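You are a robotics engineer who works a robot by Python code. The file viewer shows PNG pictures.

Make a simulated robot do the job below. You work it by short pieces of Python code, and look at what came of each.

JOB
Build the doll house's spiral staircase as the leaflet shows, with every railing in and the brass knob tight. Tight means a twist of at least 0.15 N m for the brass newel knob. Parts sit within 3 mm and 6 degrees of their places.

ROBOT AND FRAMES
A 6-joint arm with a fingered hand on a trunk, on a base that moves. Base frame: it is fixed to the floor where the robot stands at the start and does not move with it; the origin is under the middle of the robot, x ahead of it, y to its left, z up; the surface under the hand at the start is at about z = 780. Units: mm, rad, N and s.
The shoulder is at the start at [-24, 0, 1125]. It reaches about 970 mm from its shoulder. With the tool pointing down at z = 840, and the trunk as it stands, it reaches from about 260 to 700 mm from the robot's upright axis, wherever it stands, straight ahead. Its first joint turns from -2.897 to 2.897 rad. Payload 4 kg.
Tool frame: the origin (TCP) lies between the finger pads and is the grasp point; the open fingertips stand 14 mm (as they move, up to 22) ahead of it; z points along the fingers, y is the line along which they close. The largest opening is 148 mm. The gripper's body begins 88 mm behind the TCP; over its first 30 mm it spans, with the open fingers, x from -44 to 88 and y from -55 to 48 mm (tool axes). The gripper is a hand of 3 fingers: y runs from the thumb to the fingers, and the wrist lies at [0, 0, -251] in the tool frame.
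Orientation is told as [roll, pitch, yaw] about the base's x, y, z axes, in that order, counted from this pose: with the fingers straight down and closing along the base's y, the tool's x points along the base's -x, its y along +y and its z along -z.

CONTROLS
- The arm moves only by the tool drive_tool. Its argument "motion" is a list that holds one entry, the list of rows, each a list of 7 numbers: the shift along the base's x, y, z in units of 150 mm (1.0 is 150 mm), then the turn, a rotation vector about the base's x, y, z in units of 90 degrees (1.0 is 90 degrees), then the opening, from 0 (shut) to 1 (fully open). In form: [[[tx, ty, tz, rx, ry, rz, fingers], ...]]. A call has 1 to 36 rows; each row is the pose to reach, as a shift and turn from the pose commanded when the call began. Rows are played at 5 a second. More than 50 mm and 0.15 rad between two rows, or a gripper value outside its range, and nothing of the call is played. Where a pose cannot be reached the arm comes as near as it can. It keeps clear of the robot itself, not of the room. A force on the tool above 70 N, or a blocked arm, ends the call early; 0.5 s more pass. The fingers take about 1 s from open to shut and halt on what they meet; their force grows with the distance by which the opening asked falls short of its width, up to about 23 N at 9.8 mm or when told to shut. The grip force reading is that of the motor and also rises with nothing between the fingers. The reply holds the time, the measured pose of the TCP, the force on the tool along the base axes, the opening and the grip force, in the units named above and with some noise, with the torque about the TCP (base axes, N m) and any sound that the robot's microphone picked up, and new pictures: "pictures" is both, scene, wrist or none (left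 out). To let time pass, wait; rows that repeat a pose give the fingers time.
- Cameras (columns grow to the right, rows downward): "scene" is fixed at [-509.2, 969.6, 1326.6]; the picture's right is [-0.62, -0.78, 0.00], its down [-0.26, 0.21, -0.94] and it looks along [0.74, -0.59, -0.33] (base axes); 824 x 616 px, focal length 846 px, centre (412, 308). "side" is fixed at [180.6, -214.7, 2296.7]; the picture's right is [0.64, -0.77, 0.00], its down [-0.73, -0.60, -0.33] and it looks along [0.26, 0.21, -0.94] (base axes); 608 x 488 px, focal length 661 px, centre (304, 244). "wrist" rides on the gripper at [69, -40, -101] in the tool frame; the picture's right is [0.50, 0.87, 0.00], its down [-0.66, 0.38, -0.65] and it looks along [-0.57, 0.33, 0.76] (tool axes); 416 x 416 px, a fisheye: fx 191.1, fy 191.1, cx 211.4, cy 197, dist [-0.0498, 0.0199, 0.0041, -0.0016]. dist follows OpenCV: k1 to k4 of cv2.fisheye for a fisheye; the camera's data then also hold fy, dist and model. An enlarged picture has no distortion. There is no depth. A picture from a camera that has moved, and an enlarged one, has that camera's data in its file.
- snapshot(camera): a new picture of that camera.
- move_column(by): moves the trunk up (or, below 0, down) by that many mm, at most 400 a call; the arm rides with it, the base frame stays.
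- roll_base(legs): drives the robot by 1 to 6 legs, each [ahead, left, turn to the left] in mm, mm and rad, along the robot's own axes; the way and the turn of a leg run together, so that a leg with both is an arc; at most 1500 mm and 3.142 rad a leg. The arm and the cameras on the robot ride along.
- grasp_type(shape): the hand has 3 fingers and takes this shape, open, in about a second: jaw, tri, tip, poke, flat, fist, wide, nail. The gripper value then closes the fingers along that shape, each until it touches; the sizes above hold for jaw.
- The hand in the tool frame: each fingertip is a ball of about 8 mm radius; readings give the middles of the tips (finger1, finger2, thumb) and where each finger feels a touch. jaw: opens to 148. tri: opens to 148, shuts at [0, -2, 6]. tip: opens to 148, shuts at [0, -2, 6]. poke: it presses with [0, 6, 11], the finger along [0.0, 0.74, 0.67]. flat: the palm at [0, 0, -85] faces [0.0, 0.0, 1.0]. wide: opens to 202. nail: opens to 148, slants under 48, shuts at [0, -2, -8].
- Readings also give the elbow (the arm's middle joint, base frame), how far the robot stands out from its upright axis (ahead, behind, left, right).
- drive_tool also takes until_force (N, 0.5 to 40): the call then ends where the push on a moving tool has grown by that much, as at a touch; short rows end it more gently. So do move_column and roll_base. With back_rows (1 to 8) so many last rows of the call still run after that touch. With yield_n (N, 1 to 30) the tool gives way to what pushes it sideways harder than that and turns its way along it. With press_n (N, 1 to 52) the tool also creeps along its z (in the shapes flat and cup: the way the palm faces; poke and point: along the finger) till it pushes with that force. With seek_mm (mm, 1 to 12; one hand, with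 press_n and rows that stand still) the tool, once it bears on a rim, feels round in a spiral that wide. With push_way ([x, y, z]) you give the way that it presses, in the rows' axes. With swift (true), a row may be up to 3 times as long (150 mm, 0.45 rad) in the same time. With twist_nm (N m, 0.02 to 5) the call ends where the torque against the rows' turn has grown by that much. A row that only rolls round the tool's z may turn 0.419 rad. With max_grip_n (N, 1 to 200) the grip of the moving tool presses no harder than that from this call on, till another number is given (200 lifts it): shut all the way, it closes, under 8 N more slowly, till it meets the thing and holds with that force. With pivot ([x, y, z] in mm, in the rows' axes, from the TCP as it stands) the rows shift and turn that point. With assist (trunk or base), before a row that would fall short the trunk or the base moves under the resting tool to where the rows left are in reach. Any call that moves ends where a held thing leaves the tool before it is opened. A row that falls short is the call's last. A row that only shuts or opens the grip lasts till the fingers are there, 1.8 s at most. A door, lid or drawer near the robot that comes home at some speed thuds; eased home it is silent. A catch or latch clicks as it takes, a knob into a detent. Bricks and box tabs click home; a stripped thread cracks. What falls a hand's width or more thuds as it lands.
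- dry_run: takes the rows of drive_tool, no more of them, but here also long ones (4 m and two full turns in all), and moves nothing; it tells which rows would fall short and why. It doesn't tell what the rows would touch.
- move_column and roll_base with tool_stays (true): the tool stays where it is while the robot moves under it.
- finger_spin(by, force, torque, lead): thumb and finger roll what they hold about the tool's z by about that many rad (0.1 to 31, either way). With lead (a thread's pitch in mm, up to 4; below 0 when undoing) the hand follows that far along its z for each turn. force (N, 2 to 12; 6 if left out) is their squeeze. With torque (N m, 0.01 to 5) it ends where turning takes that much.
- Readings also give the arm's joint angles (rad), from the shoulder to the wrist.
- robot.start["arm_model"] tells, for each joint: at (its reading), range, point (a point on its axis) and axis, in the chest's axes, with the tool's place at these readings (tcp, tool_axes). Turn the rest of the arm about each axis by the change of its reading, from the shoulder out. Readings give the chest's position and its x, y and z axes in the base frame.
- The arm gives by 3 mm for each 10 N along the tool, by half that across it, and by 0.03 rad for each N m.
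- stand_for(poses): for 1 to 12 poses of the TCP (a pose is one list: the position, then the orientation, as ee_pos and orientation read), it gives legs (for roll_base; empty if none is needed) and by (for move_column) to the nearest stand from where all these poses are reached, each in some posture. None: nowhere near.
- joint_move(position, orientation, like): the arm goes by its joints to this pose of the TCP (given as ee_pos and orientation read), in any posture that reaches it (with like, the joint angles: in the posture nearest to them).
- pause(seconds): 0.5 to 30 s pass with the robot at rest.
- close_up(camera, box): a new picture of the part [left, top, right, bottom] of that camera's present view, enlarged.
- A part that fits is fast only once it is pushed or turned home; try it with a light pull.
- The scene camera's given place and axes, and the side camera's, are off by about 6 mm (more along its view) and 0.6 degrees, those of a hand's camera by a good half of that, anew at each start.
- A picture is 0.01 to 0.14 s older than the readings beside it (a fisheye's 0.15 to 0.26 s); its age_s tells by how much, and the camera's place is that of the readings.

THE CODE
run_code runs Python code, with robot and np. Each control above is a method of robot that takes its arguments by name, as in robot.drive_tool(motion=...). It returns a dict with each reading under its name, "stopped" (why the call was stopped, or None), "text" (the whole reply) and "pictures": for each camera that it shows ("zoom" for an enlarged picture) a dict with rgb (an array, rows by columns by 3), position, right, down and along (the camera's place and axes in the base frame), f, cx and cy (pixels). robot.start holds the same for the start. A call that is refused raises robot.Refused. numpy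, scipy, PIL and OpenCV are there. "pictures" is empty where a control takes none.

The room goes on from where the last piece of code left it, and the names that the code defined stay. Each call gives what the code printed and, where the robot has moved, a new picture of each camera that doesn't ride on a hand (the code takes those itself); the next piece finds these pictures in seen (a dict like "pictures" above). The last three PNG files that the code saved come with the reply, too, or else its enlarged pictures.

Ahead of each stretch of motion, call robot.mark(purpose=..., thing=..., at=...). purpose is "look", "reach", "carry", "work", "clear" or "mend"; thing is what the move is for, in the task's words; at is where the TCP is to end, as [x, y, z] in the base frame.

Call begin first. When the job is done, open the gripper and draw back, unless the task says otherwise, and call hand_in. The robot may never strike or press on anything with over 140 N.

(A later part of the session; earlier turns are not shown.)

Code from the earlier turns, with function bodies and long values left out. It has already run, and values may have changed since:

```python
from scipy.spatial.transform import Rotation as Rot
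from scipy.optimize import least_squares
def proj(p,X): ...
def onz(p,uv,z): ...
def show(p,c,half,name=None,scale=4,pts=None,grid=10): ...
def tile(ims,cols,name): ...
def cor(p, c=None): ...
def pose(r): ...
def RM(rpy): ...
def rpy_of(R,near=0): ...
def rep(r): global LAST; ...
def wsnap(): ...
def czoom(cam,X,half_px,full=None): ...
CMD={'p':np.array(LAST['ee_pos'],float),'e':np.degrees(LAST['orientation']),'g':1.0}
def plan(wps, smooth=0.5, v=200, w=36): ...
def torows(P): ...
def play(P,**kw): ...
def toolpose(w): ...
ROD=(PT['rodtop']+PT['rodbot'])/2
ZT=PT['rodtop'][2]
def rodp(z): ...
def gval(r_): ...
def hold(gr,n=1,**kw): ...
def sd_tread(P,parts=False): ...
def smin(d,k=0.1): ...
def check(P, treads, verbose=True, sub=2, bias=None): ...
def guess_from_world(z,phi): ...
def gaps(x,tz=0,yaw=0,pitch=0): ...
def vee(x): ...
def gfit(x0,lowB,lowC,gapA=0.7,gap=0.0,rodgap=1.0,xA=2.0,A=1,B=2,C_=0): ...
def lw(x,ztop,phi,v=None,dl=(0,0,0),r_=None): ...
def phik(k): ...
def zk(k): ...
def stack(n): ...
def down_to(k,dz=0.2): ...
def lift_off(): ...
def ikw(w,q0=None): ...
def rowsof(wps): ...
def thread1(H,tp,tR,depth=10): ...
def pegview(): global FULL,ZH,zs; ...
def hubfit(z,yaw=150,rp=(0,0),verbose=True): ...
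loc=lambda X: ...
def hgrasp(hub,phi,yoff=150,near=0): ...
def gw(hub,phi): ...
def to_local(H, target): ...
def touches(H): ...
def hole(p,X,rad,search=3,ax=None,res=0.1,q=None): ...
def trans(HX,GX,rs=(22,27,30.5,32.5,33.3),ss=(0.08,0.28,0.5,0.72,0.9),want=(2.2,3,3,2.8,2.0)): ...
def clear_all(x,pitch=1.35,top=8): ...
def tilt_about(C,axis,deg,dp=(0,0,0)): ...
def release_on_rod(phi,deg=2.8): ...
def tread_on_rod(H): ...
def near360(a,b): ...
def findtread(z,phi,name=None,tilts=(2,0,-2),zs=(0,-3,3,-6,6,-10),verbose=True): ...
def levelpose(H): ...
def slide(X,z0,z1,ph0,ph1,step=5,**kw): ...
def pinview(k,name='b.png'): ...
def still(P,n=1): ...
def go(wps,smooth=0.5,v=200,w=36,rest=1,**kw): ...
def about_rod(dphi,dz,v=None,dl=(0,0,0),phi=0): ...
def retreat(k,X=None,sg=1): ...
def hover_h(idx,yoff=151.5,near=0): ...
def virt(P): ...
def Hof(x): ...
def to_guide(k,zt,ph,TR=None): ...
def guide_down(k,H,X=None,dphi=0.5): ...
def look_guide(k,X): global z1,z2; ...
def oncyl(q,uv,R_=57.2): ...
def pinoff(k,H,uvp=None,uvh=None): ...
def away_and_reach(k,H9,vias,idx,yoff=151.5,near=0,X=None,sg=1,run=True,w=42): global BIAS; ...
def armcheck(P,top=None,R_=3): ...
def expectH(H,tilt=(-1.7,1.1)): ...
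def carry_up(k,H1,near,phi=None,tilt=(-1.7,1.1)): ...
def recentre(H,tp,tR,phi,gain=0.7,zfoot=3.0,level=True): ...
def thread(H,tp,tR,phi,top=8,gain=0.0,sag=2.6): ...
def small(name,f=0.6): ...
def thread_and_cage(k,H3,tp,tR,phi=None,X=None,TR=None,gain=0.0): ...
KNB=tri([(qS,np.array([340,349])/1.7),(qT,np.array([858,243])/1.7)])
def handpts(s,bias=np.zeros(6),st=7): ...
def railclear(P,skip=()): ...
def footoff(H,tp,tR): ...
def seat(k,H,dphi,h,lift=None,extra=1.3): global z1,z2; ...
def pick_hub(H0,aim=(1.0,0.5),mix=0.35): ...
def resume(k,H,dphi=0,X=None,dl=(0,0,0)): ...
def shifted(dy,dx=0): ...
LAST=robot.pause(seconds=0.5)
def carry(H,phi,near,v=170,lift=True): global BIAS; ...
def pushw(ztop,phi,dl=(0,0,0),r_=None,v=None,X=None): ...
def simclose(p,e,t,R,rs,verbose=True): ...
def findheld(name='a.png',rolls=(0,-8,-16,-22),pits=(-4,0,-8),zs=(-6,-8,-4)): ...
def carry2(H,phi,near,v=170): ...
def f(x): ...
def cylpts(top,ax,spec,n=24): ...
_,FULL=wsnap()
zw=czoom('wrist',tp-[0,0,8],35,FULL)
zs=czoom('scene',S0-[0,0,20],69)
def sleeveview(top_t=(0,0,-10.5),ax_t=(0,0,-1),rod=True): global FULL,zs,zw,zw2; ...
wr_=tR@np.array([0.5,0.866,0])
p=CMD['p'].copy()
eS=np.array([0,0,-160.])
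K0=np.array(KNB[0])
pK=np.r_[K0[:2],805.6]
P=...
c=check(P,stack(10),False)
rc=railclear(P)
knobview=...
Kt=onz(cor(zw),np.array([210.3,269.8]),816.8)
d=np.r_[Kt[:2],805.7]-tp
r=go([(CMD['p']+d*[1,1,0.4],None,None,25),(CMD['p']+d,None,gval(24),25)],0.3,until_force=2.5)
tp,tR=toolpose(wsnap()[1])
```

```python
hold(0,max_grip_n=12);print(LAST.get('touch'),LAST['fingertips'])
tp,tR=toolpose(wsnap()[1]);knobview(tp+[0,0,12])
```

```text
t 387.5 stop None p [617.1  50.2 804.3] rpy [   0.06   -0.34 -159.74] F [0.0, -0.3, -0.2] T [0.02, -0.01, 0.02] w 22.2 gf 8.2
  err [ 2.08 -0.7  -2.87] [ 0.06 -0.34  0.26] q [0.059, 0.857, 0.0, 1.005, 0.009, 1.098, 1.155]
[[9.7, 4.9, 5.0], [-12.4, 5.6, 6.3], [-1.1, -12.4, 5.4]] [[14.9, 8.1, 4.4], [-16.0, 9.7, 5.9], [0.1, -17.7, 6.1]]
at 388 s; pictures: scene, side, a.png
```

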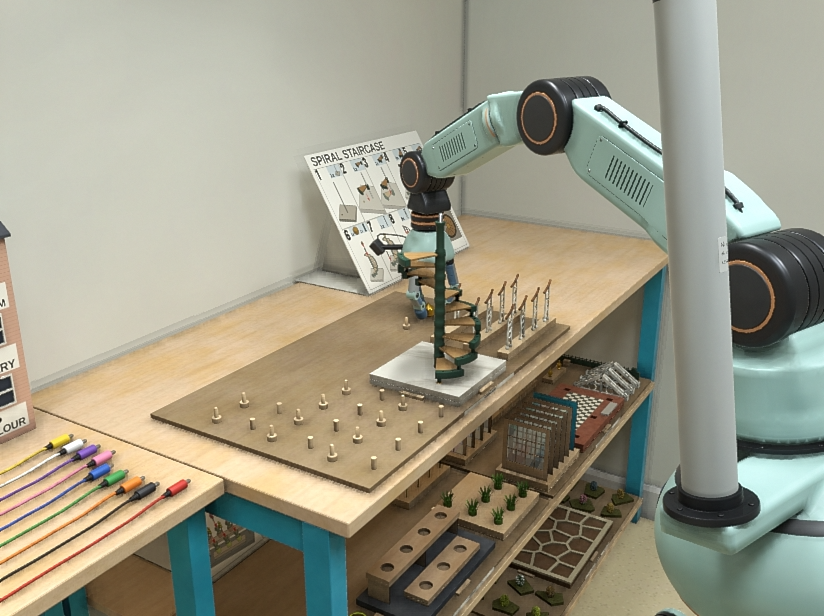

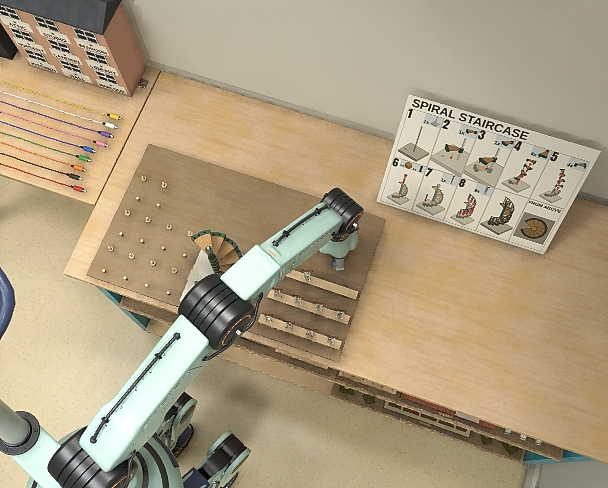

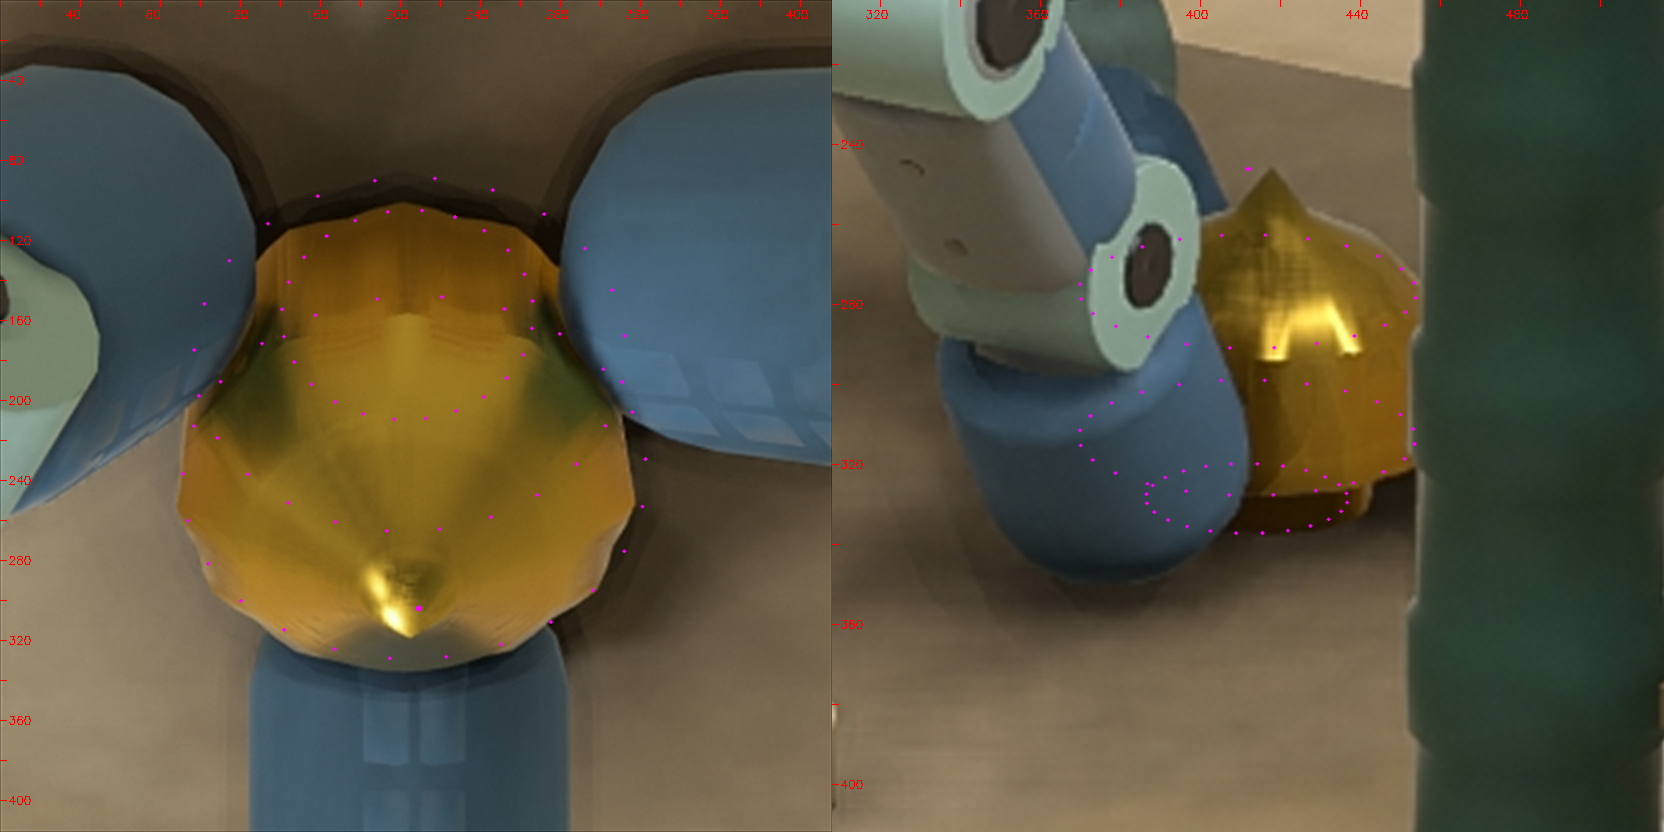

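```python
KT=np.array([-1.5,0.4,-12.0]);p=CMD['p'].copy();e=CMD['e'].copy()
pT=rodp(ZT+14.8+7)-RM(eS)@(KT*[1,1,0])+[0.5,0,1]
wps=[(p+[0,0,10],e,0,35),(p+[-4,3,55],e,0,120),(np.array([500,125,1020]),eS,0),(pT+[28,-18,22],eS,0),(pT+[0,0,18],eS,0),(pT,eS,0,50)]
P=plan(wps,0.5,v=190);c=check(P,stack(10),False);o,Q=armcheck(P);rc=railclear(P);print(len(P),c[:,0].round(0),c[:,1].min(),rc.min())
robot.mark(purpose='carry',thing='brass knob',at=rodp(ZT+13).tolist())
play(still(P));print(LAST.get('touch'),LAST['fingertips'])
tp,tR=toolpose(wsnap()[1]);knobview(tp+tR@KT,-tR[:,2],True);print(tp+tR@KT-rodp(ZT+26.8))
```

```text
arm-rod 108.0 ik res 0.0 q min [-0.3   0.03  0.    1.02 -0.06  1.09  1.16] max [0.06 0.84 0.   1.65 0.01 1.34 1.54]
18 [218. 218. 218. 217. 206. 188. 165. 141. 121. 100.  77.  63.  43.  28.  22.  14.   9.   7.] 66.77501353701916 35.5329636581098
t 391.6 stop None p [ 395.6  208.2 1068.9] rpy [   0.17   -0.23 -159.68] F [0.7, 0.2, -1.2] T [0.01, 0.03, 0.03] w 21.4 gf 8.8
  err [ 0.75 -1.25 -0.5 ] [ 0.17 -0.23  0.32] q [-0.302, 0.04, 0.0, 1.644, -0.059, 1.285, 1.531]
[[10.4, 5.1, 5.1], [-12.2, 6.5, 5.2], [-1.1, -13.2, 6.2]] [[14.9, 8.1, 4.4], [-16.2, 9.2, 4.7], [0.1, -17.7, 6.1]]
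[0.18 0.22 5.55]
at 392 s; pictures: scene, side, a.png
```

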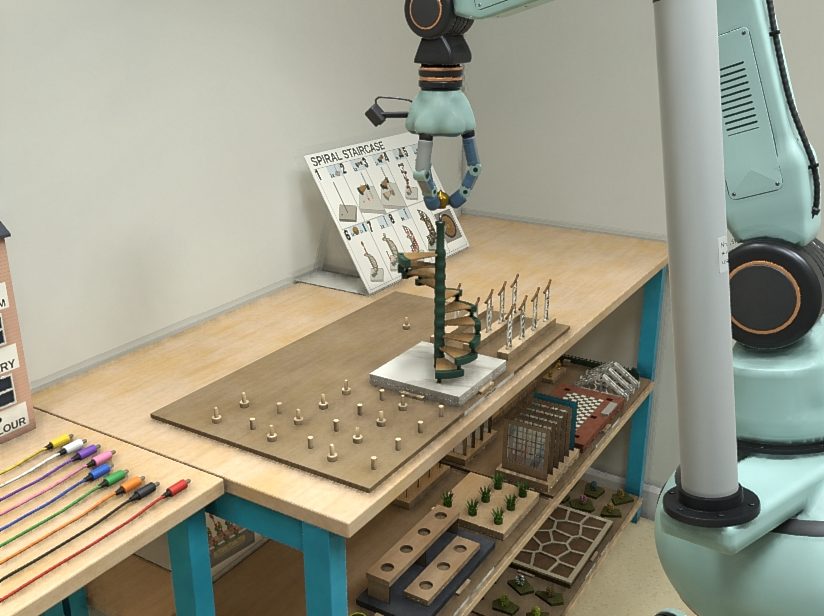

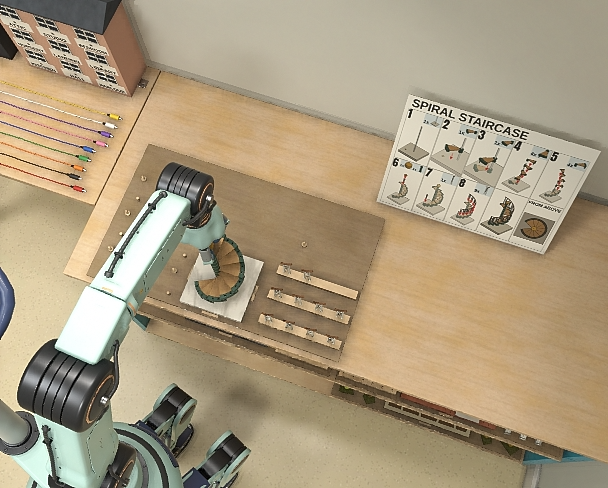

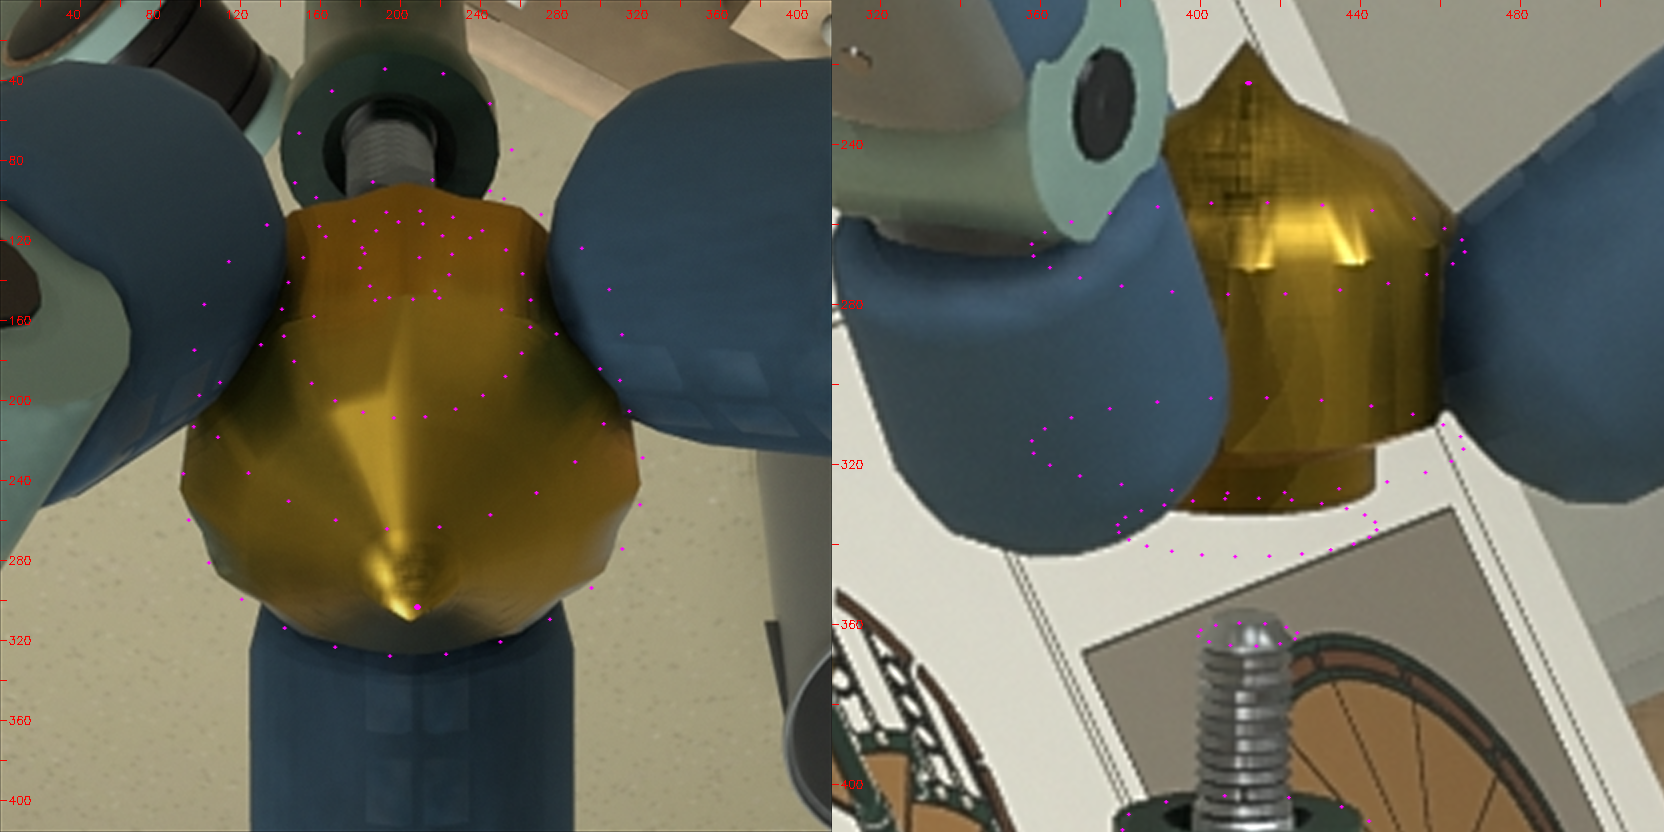

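```python
p=CMD['p']-0.7*wr_;e=CMD['e'].copy()
r=go([(p-[0,0,4],e,0,14),(p-[0,0,14],e,0,7)],0.2,until_force=3,rest=1)
print(LAST.get('touch'));tp,tR=toolpose(wsnap()[1]);knobview(tp+tR@KT,-tR[:,2],True);print(tp+tR@KT-rodp(ZT+26.8))
```

```text
t 394.1 stop stopped in row 10: the force on the tool changed by as much as was asked; the commanded pose now lies on the row's line, as far along as the tool got p [ 394.3  208.3 1056. ] rpy [   0.17   -0.23 -159.68] F [-0.5, 0.5, 1.8] T [0.0, -0.03, 0.03] w 19.8 gf 10.2
t: 394.1
ee_pos: [394.3, 208.3, 1056.0]
orientation: [0.003, -0.004, -2.787]
force: [-0.5, 0.5, 1.8]
torque: [0.0, -0.03, 0.03]
grip_width: 19.8
gripper_force: 10.2
shape: tip
fingertips: [[11.9, 5.9, 3.7], [-14.5, 8.1, 5.1], [0.1, -15.1, 5.2]]
touch: [[8.2, 5.9, 5.9], [-12.4, 5.2, 4.8], [0.3, -11.8, 5.1]]
joint angles: [-0.3, 0.045, 0.0, 1.672, -0.059, 1.25, 1.532]
elbow: [70.8, 105.6, 1380.8]
jo
[[8.2, 5.9, 5.9], [-12.4, 5.2, 4.8], [0.3, -11.8, 5.1]]
[ 1.06 -0.22 -5.15]
at 394 s; pictures: scene, side, a.png
```

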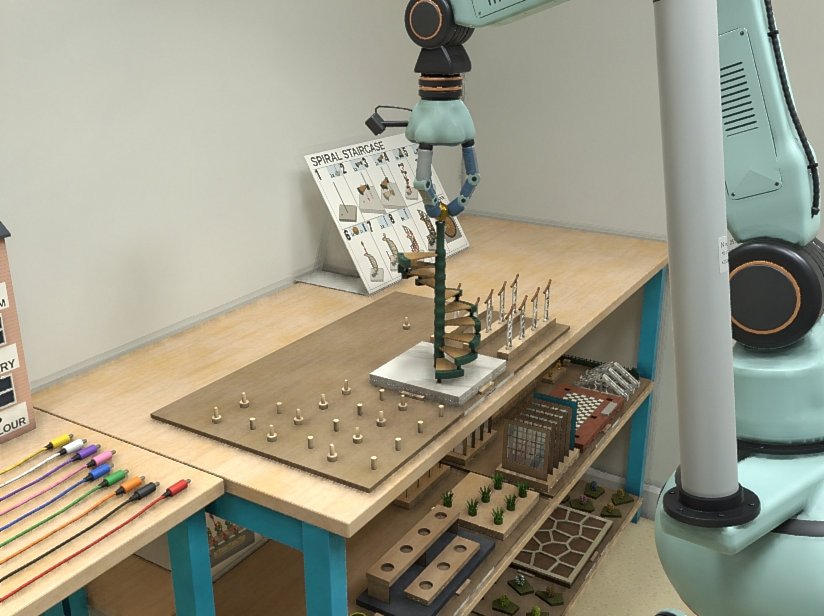

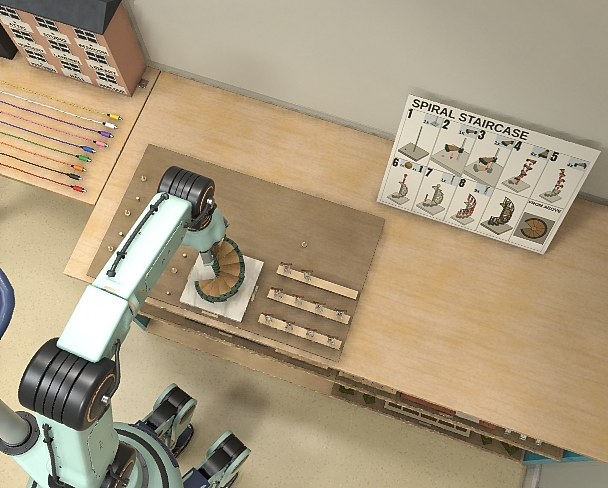

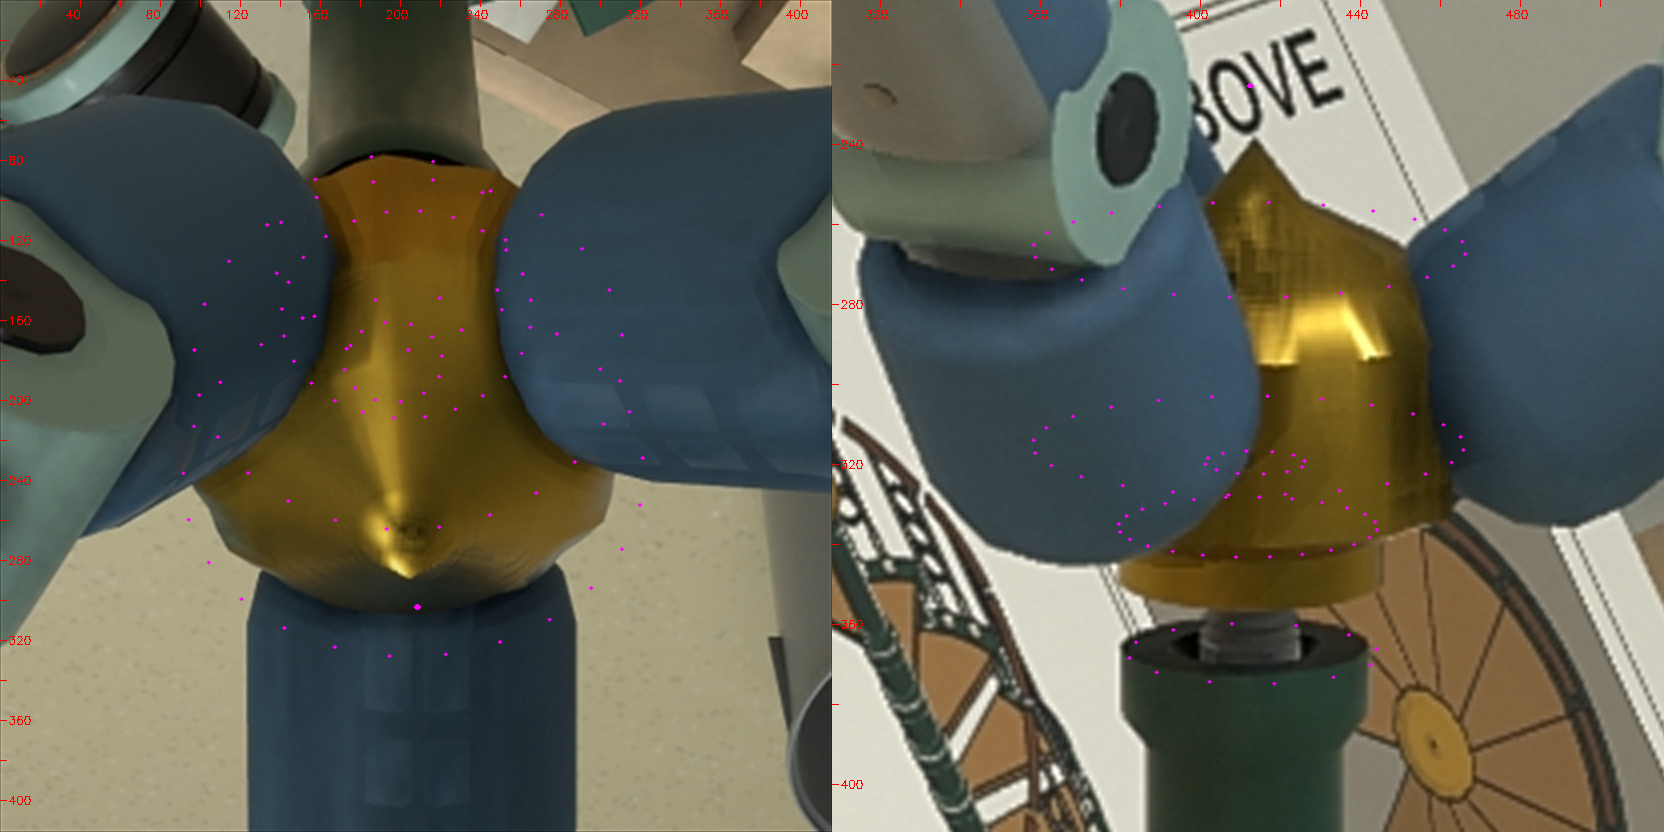

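```python
tp,tR=toolpose(zw);q=cor(zw)
for zt_ in (-7.5,-6.7,-6):
    X=onz(q,np.array([204.3,287.5]),(tp+tR@[0,0,zt_])[2]);print(zt_,tR.T@(X-tp))
T=np.array(LAST['touch'])[:,:2];s_=least_squares(lambda x:np.linalg.norm(T-x[:2],axis=1)-x[2],[0,0,12]);print(s_.x)
T=np.array(LAST['fingertips'])[:,:2];s_=least_squares(lambda x:np.linalg.norm(T-x[:2],axis=1)-x[2],[0,0,12]);print(s_.x)
print(tp,pose(LAST)[0],CMD)
print(LAST['text'])
zs=czoom('scene',rodp(ZT-5),69);tile([show(zs,(412,308),110,None,5,None,10)],1,'a.png')
```

```text
-7.5 [-3.14  0.95 -7.48]
-6.7 [-3.73  1.33 -6.68]
-6 [-4.25  1.65 -5.98]
[-1.9 -0.2 11.8]
[-1.9  -0.16 15.07]
[ 395.35  209.22 1056.25] [ 394.3  208.3 1056. ] {'p': array([ 394.3,  208.3, 1056. ]), 'e': array([   0.17,   -0.23, -159.68]), 'g': np.float64(0.0)}
t: 394.1
ee_pos: [394.3, 208.3, 1056.0]
orientation: [0.003, -0.004, -2.787]
force: [-0.5, 0.5, 1.8]
torque: [0.0, -0.03, 0.03]
grip_width: 19.8
gripper_force: 10.2
shape: tip
fingertips: [[11.9, 5.9, 3.7], [-14.5, 8.1, 5.1], [0.1, -15.1, 5.2]]
touch: [[8.2, 5.9, 5.9], [-12.4, 5.2, 4.8], [0.3, -11.8, 5.1]]
joint angles: [-0.3, 0.045, 0.0, 1.672, -0.059, 1.25, 1.532]
elbow: [70.8, 105.6, 1380.8]
joints allow a turn about the tool's z of: [1.396, -4.538]
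trunk travel left (down, up): [-176.0, 141.0]
robot x, y, heading: [-9.8, 88.2, -0.003]
stands out: [481.0, 313.0, 336.0, 260.0]
chest position: [-78.2, 90.6, 1030.9]
chest axes: [[0.9823, 0.0, -0.1871], [0.0, 1.0, 0.0], [0.1871, 0.0, 0.9823]]
stops so far: 1, the hardest at 78 N
stopped in row 10: the force on the tool changed by as much as was asked; the commanded pose now lies on the row's line, as far along as the tool got
at 394 s; pictures: a.png
```

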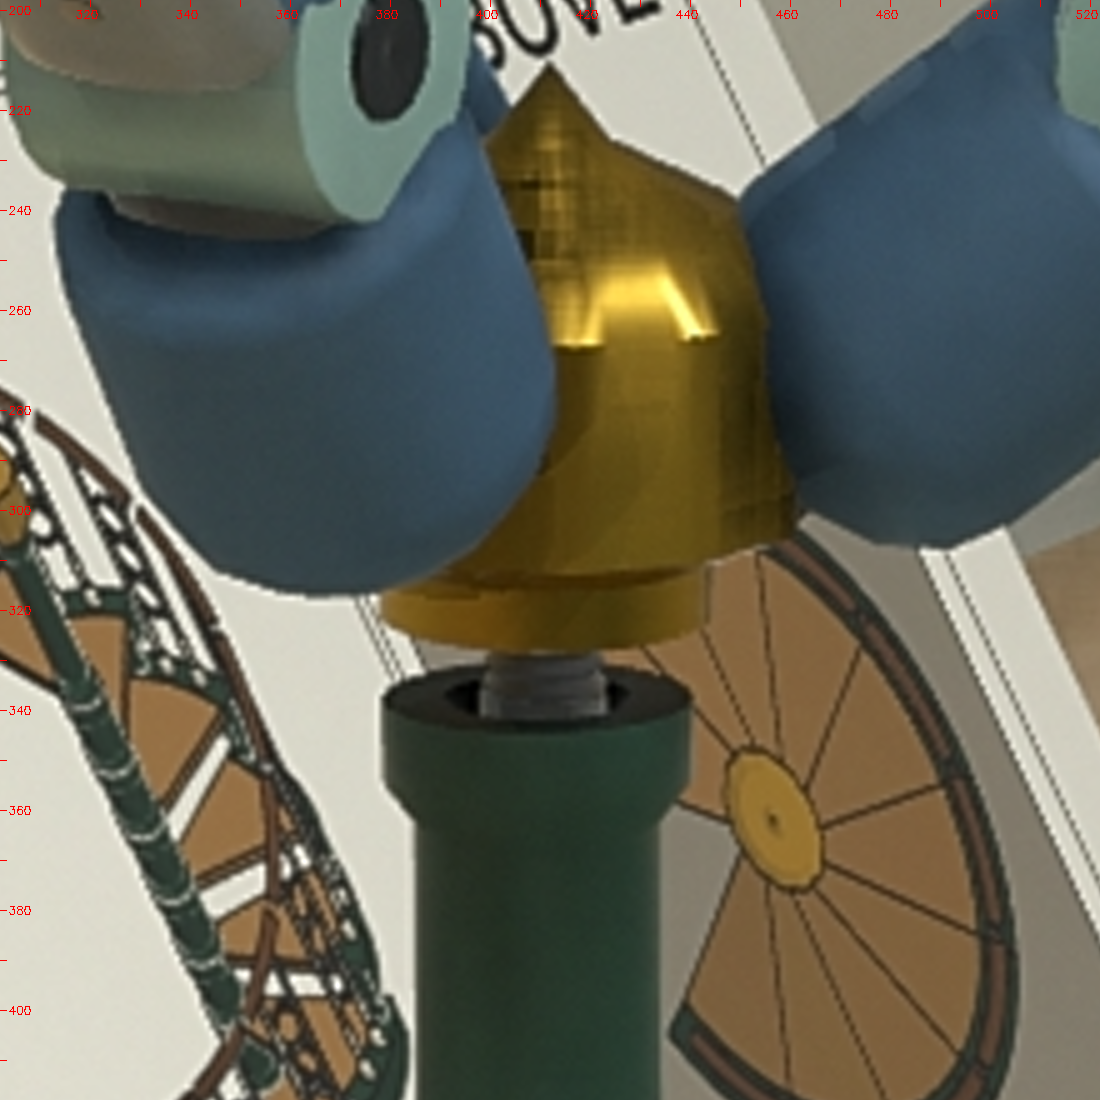

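```python
robot.mark(purpose='work',thing='brass knob: screw it down tight',at=rodp(1050).tolist())
d=tR@np.array([-1.9,0.1,0])+[0,0,-1.2];c=np.r_[CMD['p'],CMD['e']]
play(np.array([np.r_[c,gval(21.5)],np.r_[c[:3]+d*0.5,0,0,-160,gval(22)],np.r_[c[:3]+d,0,0,-160,gval(22)]]))
r=robot.finger_spin(by=9.4,lead=1.0,force=6,torque=0.2);rep(r);print(r['text'])
zs=czoom('scene',rodp(ZT-5),69);_,FULL=wsnap();zw=czoom('wrist',rodp(ZT),35,FULL)
tile([show(zw,(208,208),208,None,2,None,20),show(zs,(412,308),104,None,4,None,10)],2,'a.png')
```

```text
t 395.6 stop None p [ 393.   208.6 1055.1] rpy [  -0.06   -0.23 -160.14] F [-0.6, -0.2, -0.2] T [0.03, 0.0, 0.01] w 27.3 gf 0.0
  err [0.45 1.05 0.29] [-0.06 -0.23 -0.14] q [-0.3, 0.04, 0.0, 1.684, -0.056, 1.241, 1.536]
t 432.4 stop None p [ 393.4  208.1 1052.5] rpy [  -0.57   -0.4  -159.22] F [0.3, -0.1, 0.1] T [0.03, -0.01, 0.01] w 29.6 gf 0.1
t: 432.4
ee_pos: [393.4, 208.1, 1052.5]
orientation: [-0.01, -0.007, -2.779]
force: [0.3, -0.1, 0.1]
mean force: [0.17, 0.15, 0.14]
torque: [0.03, -0.01, 0.01]
grip_width: 29.6
gripper_force: 0.1
shape: tip
fingertips: [[21.2, 11.4, 5.7], [-20.7, 11.1, 5.8], [-0.3, -23.2, 6.3]]
joint angles: [-0.295, 0.045, 0.0, 1.684, -0.047, 1.241, 1.513]
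elbow: [71.7, 108.2, 1383.2]
trunk travel left (down, up): [-176.0, 141.0]
robot x, y, heading: [-9.8, 88.2, -0.003]
stands out: [480.0, 313.0, 336.0, 260.0]
chest position: [-78.2, 90.6, 1030.9]
chest axes: [[0.9823, 0.0, -0.1872], [0.0, 1.0, 0.0], [0.1872, 0.0, 0.9823]]
stops so far: 1, the hardest at 78 N
fingers rolled: 9.407
strokes: 4
at 432 s; pictures: scene, side, a.png
```

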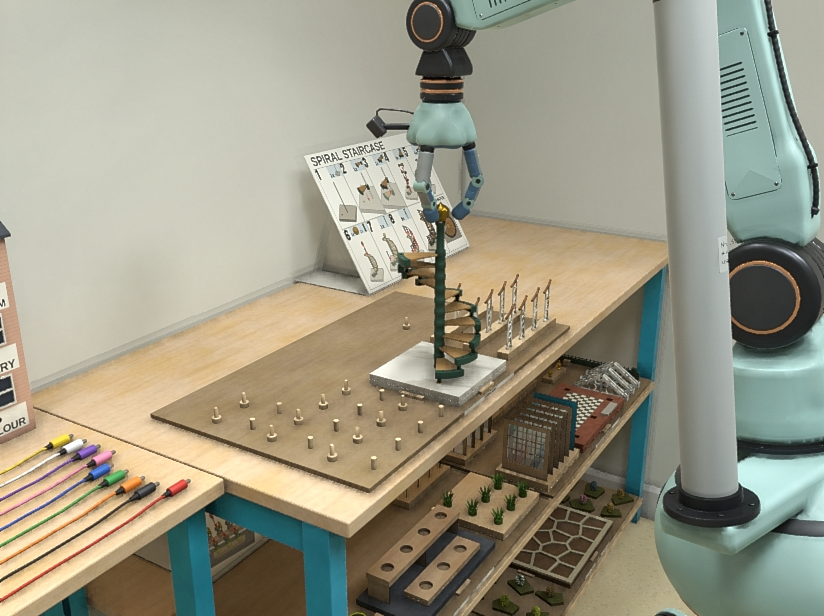

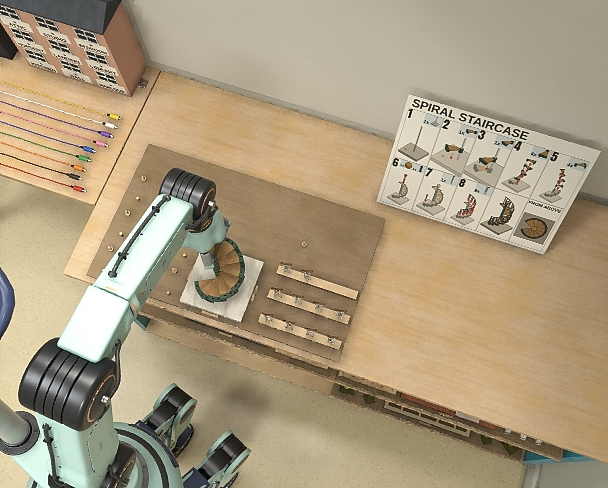

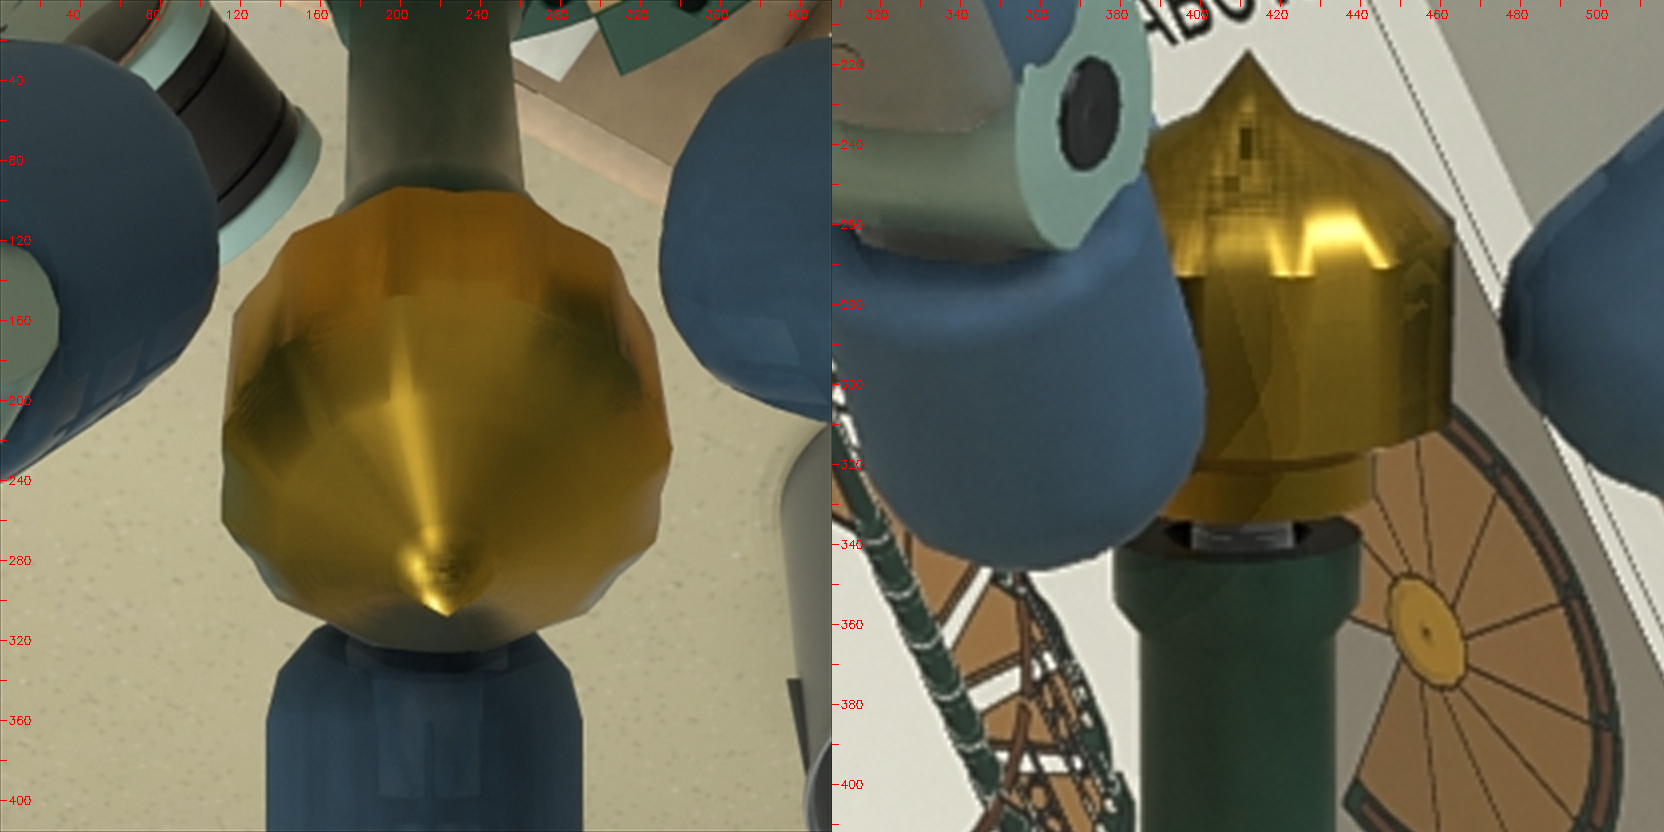

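```python
p,R=pose(r);CMD.update(p=p,e=rpy_of(R,-160),g=gval(23));print(CMD)
tp,tR=toolpose(zw);q=cor(zw);X=onz(q,np.array([224,308.]),(tp+tR@[0,0,-11.3])[2]);kt=tR.T@(X-tp);print(kt)
def turnrows(y1,g,dz=0,dp=(0,0,0),step=23.5,tilt=None):
    p=CMD['p'];e=CMD['e'];n=int(np.ceil(abs(y1-e[2])/step));Rr=RM(e);out=[]
    for i in range(1,n+1):
        f=i/n;a=(y1-e[2])*f;Ri=Rr@Rot.from_euler('z',-a,degrees=True).as_matrix()
        out.append(np.r_[p+np.array(dp)*f+[0,0,dz*f],rpy_of(Ri,e[2]+a),g])
    return np.array(out)
d=tR@(kt*[1,1,0])*0.85;d[2]=0;print(d)
P0=np.array([np.r_[CMD['p']+d*0.5,0,0,CMD['e'][2]+7,gval(23)]]);c=virt(P0)
P=np.r_[P0,turnrows(92,gval(23),dp=d*0.5)];CMD.update(c)
o,Q=armcheck(P);print(robot.dry_run(motion=[torows(P)])['text'][:300])
```

```text
{'p': array([ 393.4,  208.1, 1052.5]), 'e': array([  -0.57,   -0.4 , -159.22]), 'g': 0.20270270270270271}
[ -0.56   0.97 -11.31]
[-0.15 -0.94  0.  ]
  arm-rod 195.0 ik res 0.0 q min [-0.3   0.04  0.    1.69 -0.06  1.23 -2.87] max [-0.3   0.04  0.    1.69 -0.06  1.23  1.4 ]
every row is in reach
fingertips at the last pose, as now bent (base frame): [[382.0, 187.0, 1047.0], [381.0, 227.0, 1047.0], [416.0, 209.0, 1046.0]]
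at 432 s; pictures: scene, side
```

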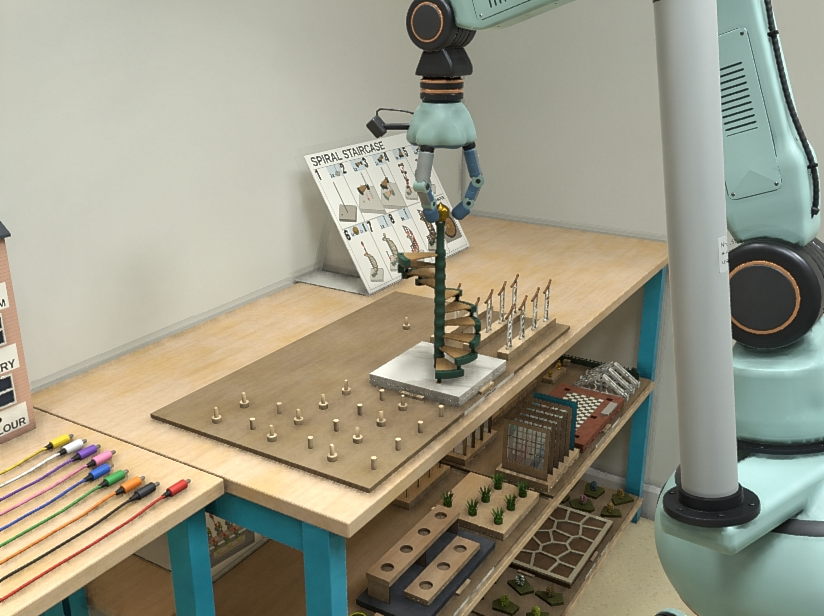

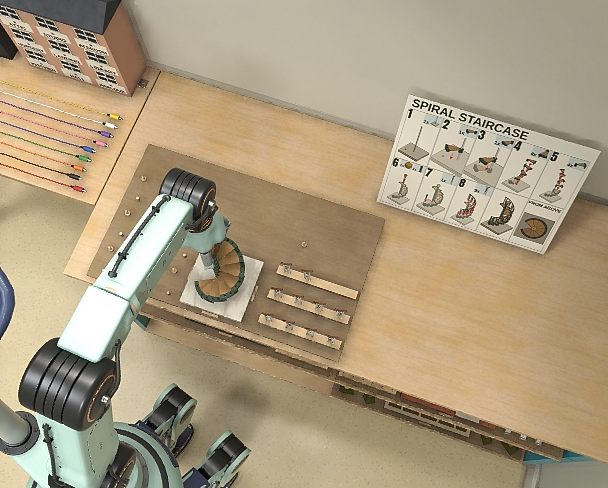

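```python
CMD['e']=np.array([0,0,-159.6])
P=turnrows(90,gval(23),dp=d);play(P)
hold(0,max_grip_n=7);print(LAST.get('touch'))
def stroke(y1,tw=0.15,step=23.5):
    a=CMD['e'][2]-y1
    r=play(turnrows(y1,0,dz=-a/360,step=step),twist_nm=tw);print(LAST.get('touch'));return r
r=stroke(-235)
def kview():
    global zs,zw,FULL
    zs=czoom('scene',rodp(ZT-5),69);_,FULL=wsnap();zw=czoom('wrist',rodp(ZT),35,FULL)
    tile([show(zw,(208,208),208,None,1.5,None,20),show(zs,(412,308),104,None,3,None,10)],2,'a.png')
kview()
```

```text
t 435.1 stop None p [ 393.2  207.8 1052.4] rpy [-0.29 -0.74 90.47] F [1.0, 0.1, 0.1] T [-0.02, 0.0, -0.02] w 29.6 gf 0.1
  err [-0.05  0.64 -0.1 ] [-0.29 -0.74  0.47] q [-0.293, 0.033, 0.0, 1.7, -0.047, 1.22, -2.847]
t 436.0 stop None p [ 393.5  207.7 1052.1] rpy [-0.46 -0.74 90.24] F [1.6, -0.7, -0.4] T [0.03, -0.02, 0.04] w 19.3 gf 6.2
  err [ 0.25  0.54 -0.4 ] [-0.46 -0.74  0.24] q [-0.293, 0.031, 0.0, 1.702, -0.047, 1.218, -2.843]
[[9.7, 7.0, 5.7], [-10.8, 7.5, 7.0], [-0.1, -12.1, 6.4]]
t 439.4 stop None p [ 394.   208.9 1051.7] rpy [ -0.52  -0.69 125.48] F [1.3, -0.7, 0.3] T [0.0, -0.01, 0.0] w 19.4 gf 5.7
  err [0.75 1.74 0.1 ] [-0.52 -0.69  0.48] q [-0.293, 0.037, 0.0, 1.698, -0.044, 1.222, 2.824]
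[[11.3, 6.8, 5.5], [-9.2, 7.3, 6.1], [0.2, -11.7, 6.5]]
at 439 s; pictures: scene, side, a.png
```

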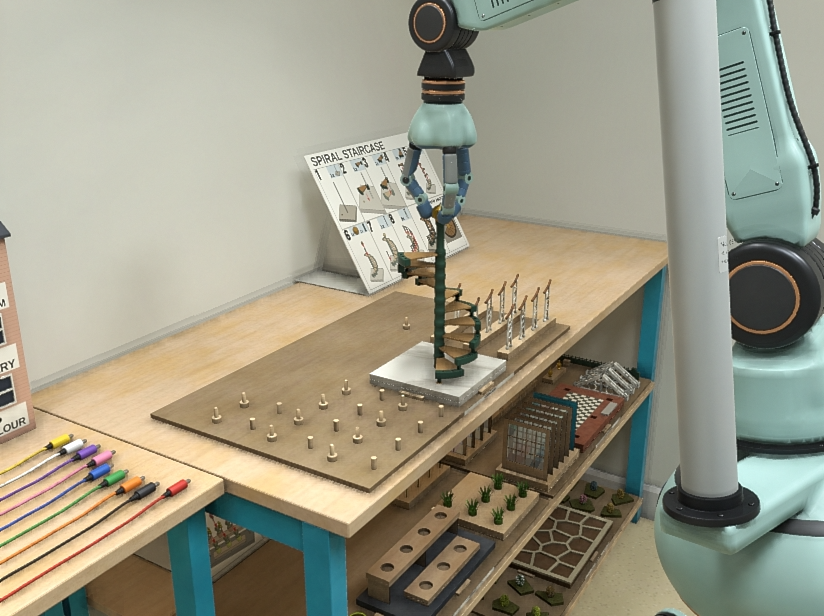

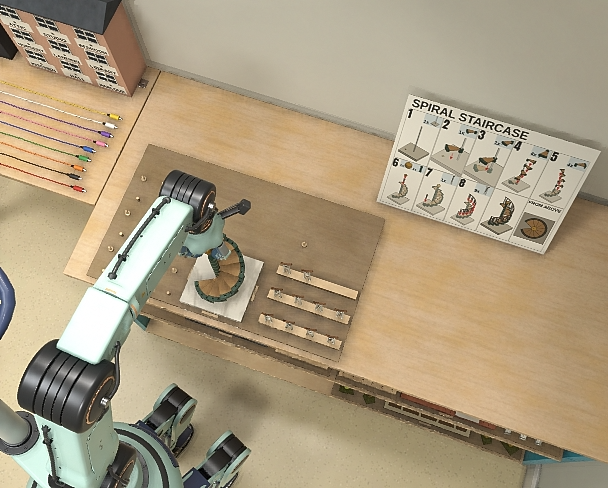

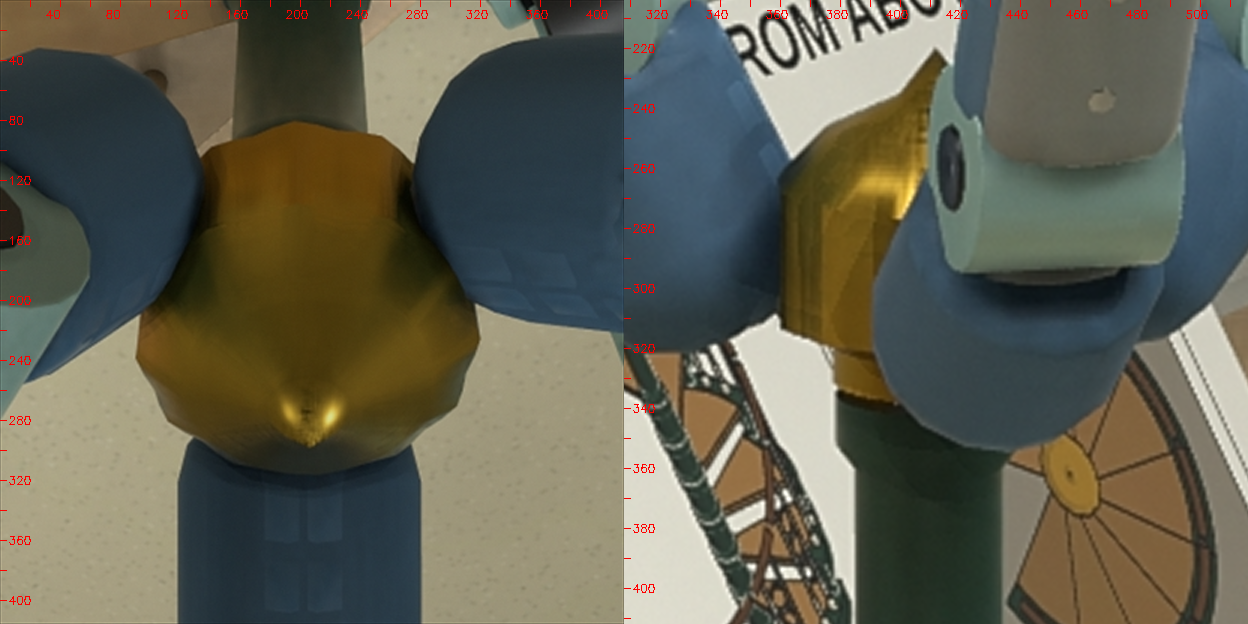

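```python
def rewind(y=90,force=7):
    c=np.r_[CMD['p'],CMD['e']]
    play(np.r_[[np.r_[c,gval(22.5)]],turnrows(y,gval(22.5))]);hold(0,max_grip_n=force)
rewind();r=stroke(-235);kview()
```

```text
t 443.5 stop None p [ 394.   208.9 1051.9] rpy [-0.4  -0.69 90.41] F [0.4, -0.4, 0.0] T [0.01, 0.0, 0.01] w 26.2 gf 0.1
  err [0.75 1.74 0.3 ] [-0.4  -0.69  0.41] q [-0.295, 0.033, 0.0, 1.702, -0.047, 1.216, -2.843]
t 444.5 stop None p [ 393.4  207.7 1051.1] rpy [-0.23 -0.57 90.24] F [1.4, 0.2, -0.8] T [-0.01, 0.01, 0.0] w 18.0 gf 6.9
  err [ 0.15  0.54 -0.5 ] [-0.23 -0.57  0.24] q [-0.293, 0.033, 0.0, 1.702, -0.049, 1.216, -2.841]
t 447.9 stop None p [ 394.2  207.9 1050.1] rpy [ -0.57  -0.52 125.42] F [2.0, -0.9, 0.1] T [0.0, -0.05, 0.02] w 19.0 gf 6.9
  err [ 0.95  0.74 -0.59] [-0.57 -0.52  0.42] q [-0.291, 0.035, 0.0, 1.703, -0.044, 1.216, 2.826]
[[11.3, 6.2, 6.0], [-11.0, 5.0, 6.1], [-0.9, -13.2, 5.4]]
at 448 s; pictures: scene, side, a.png
```

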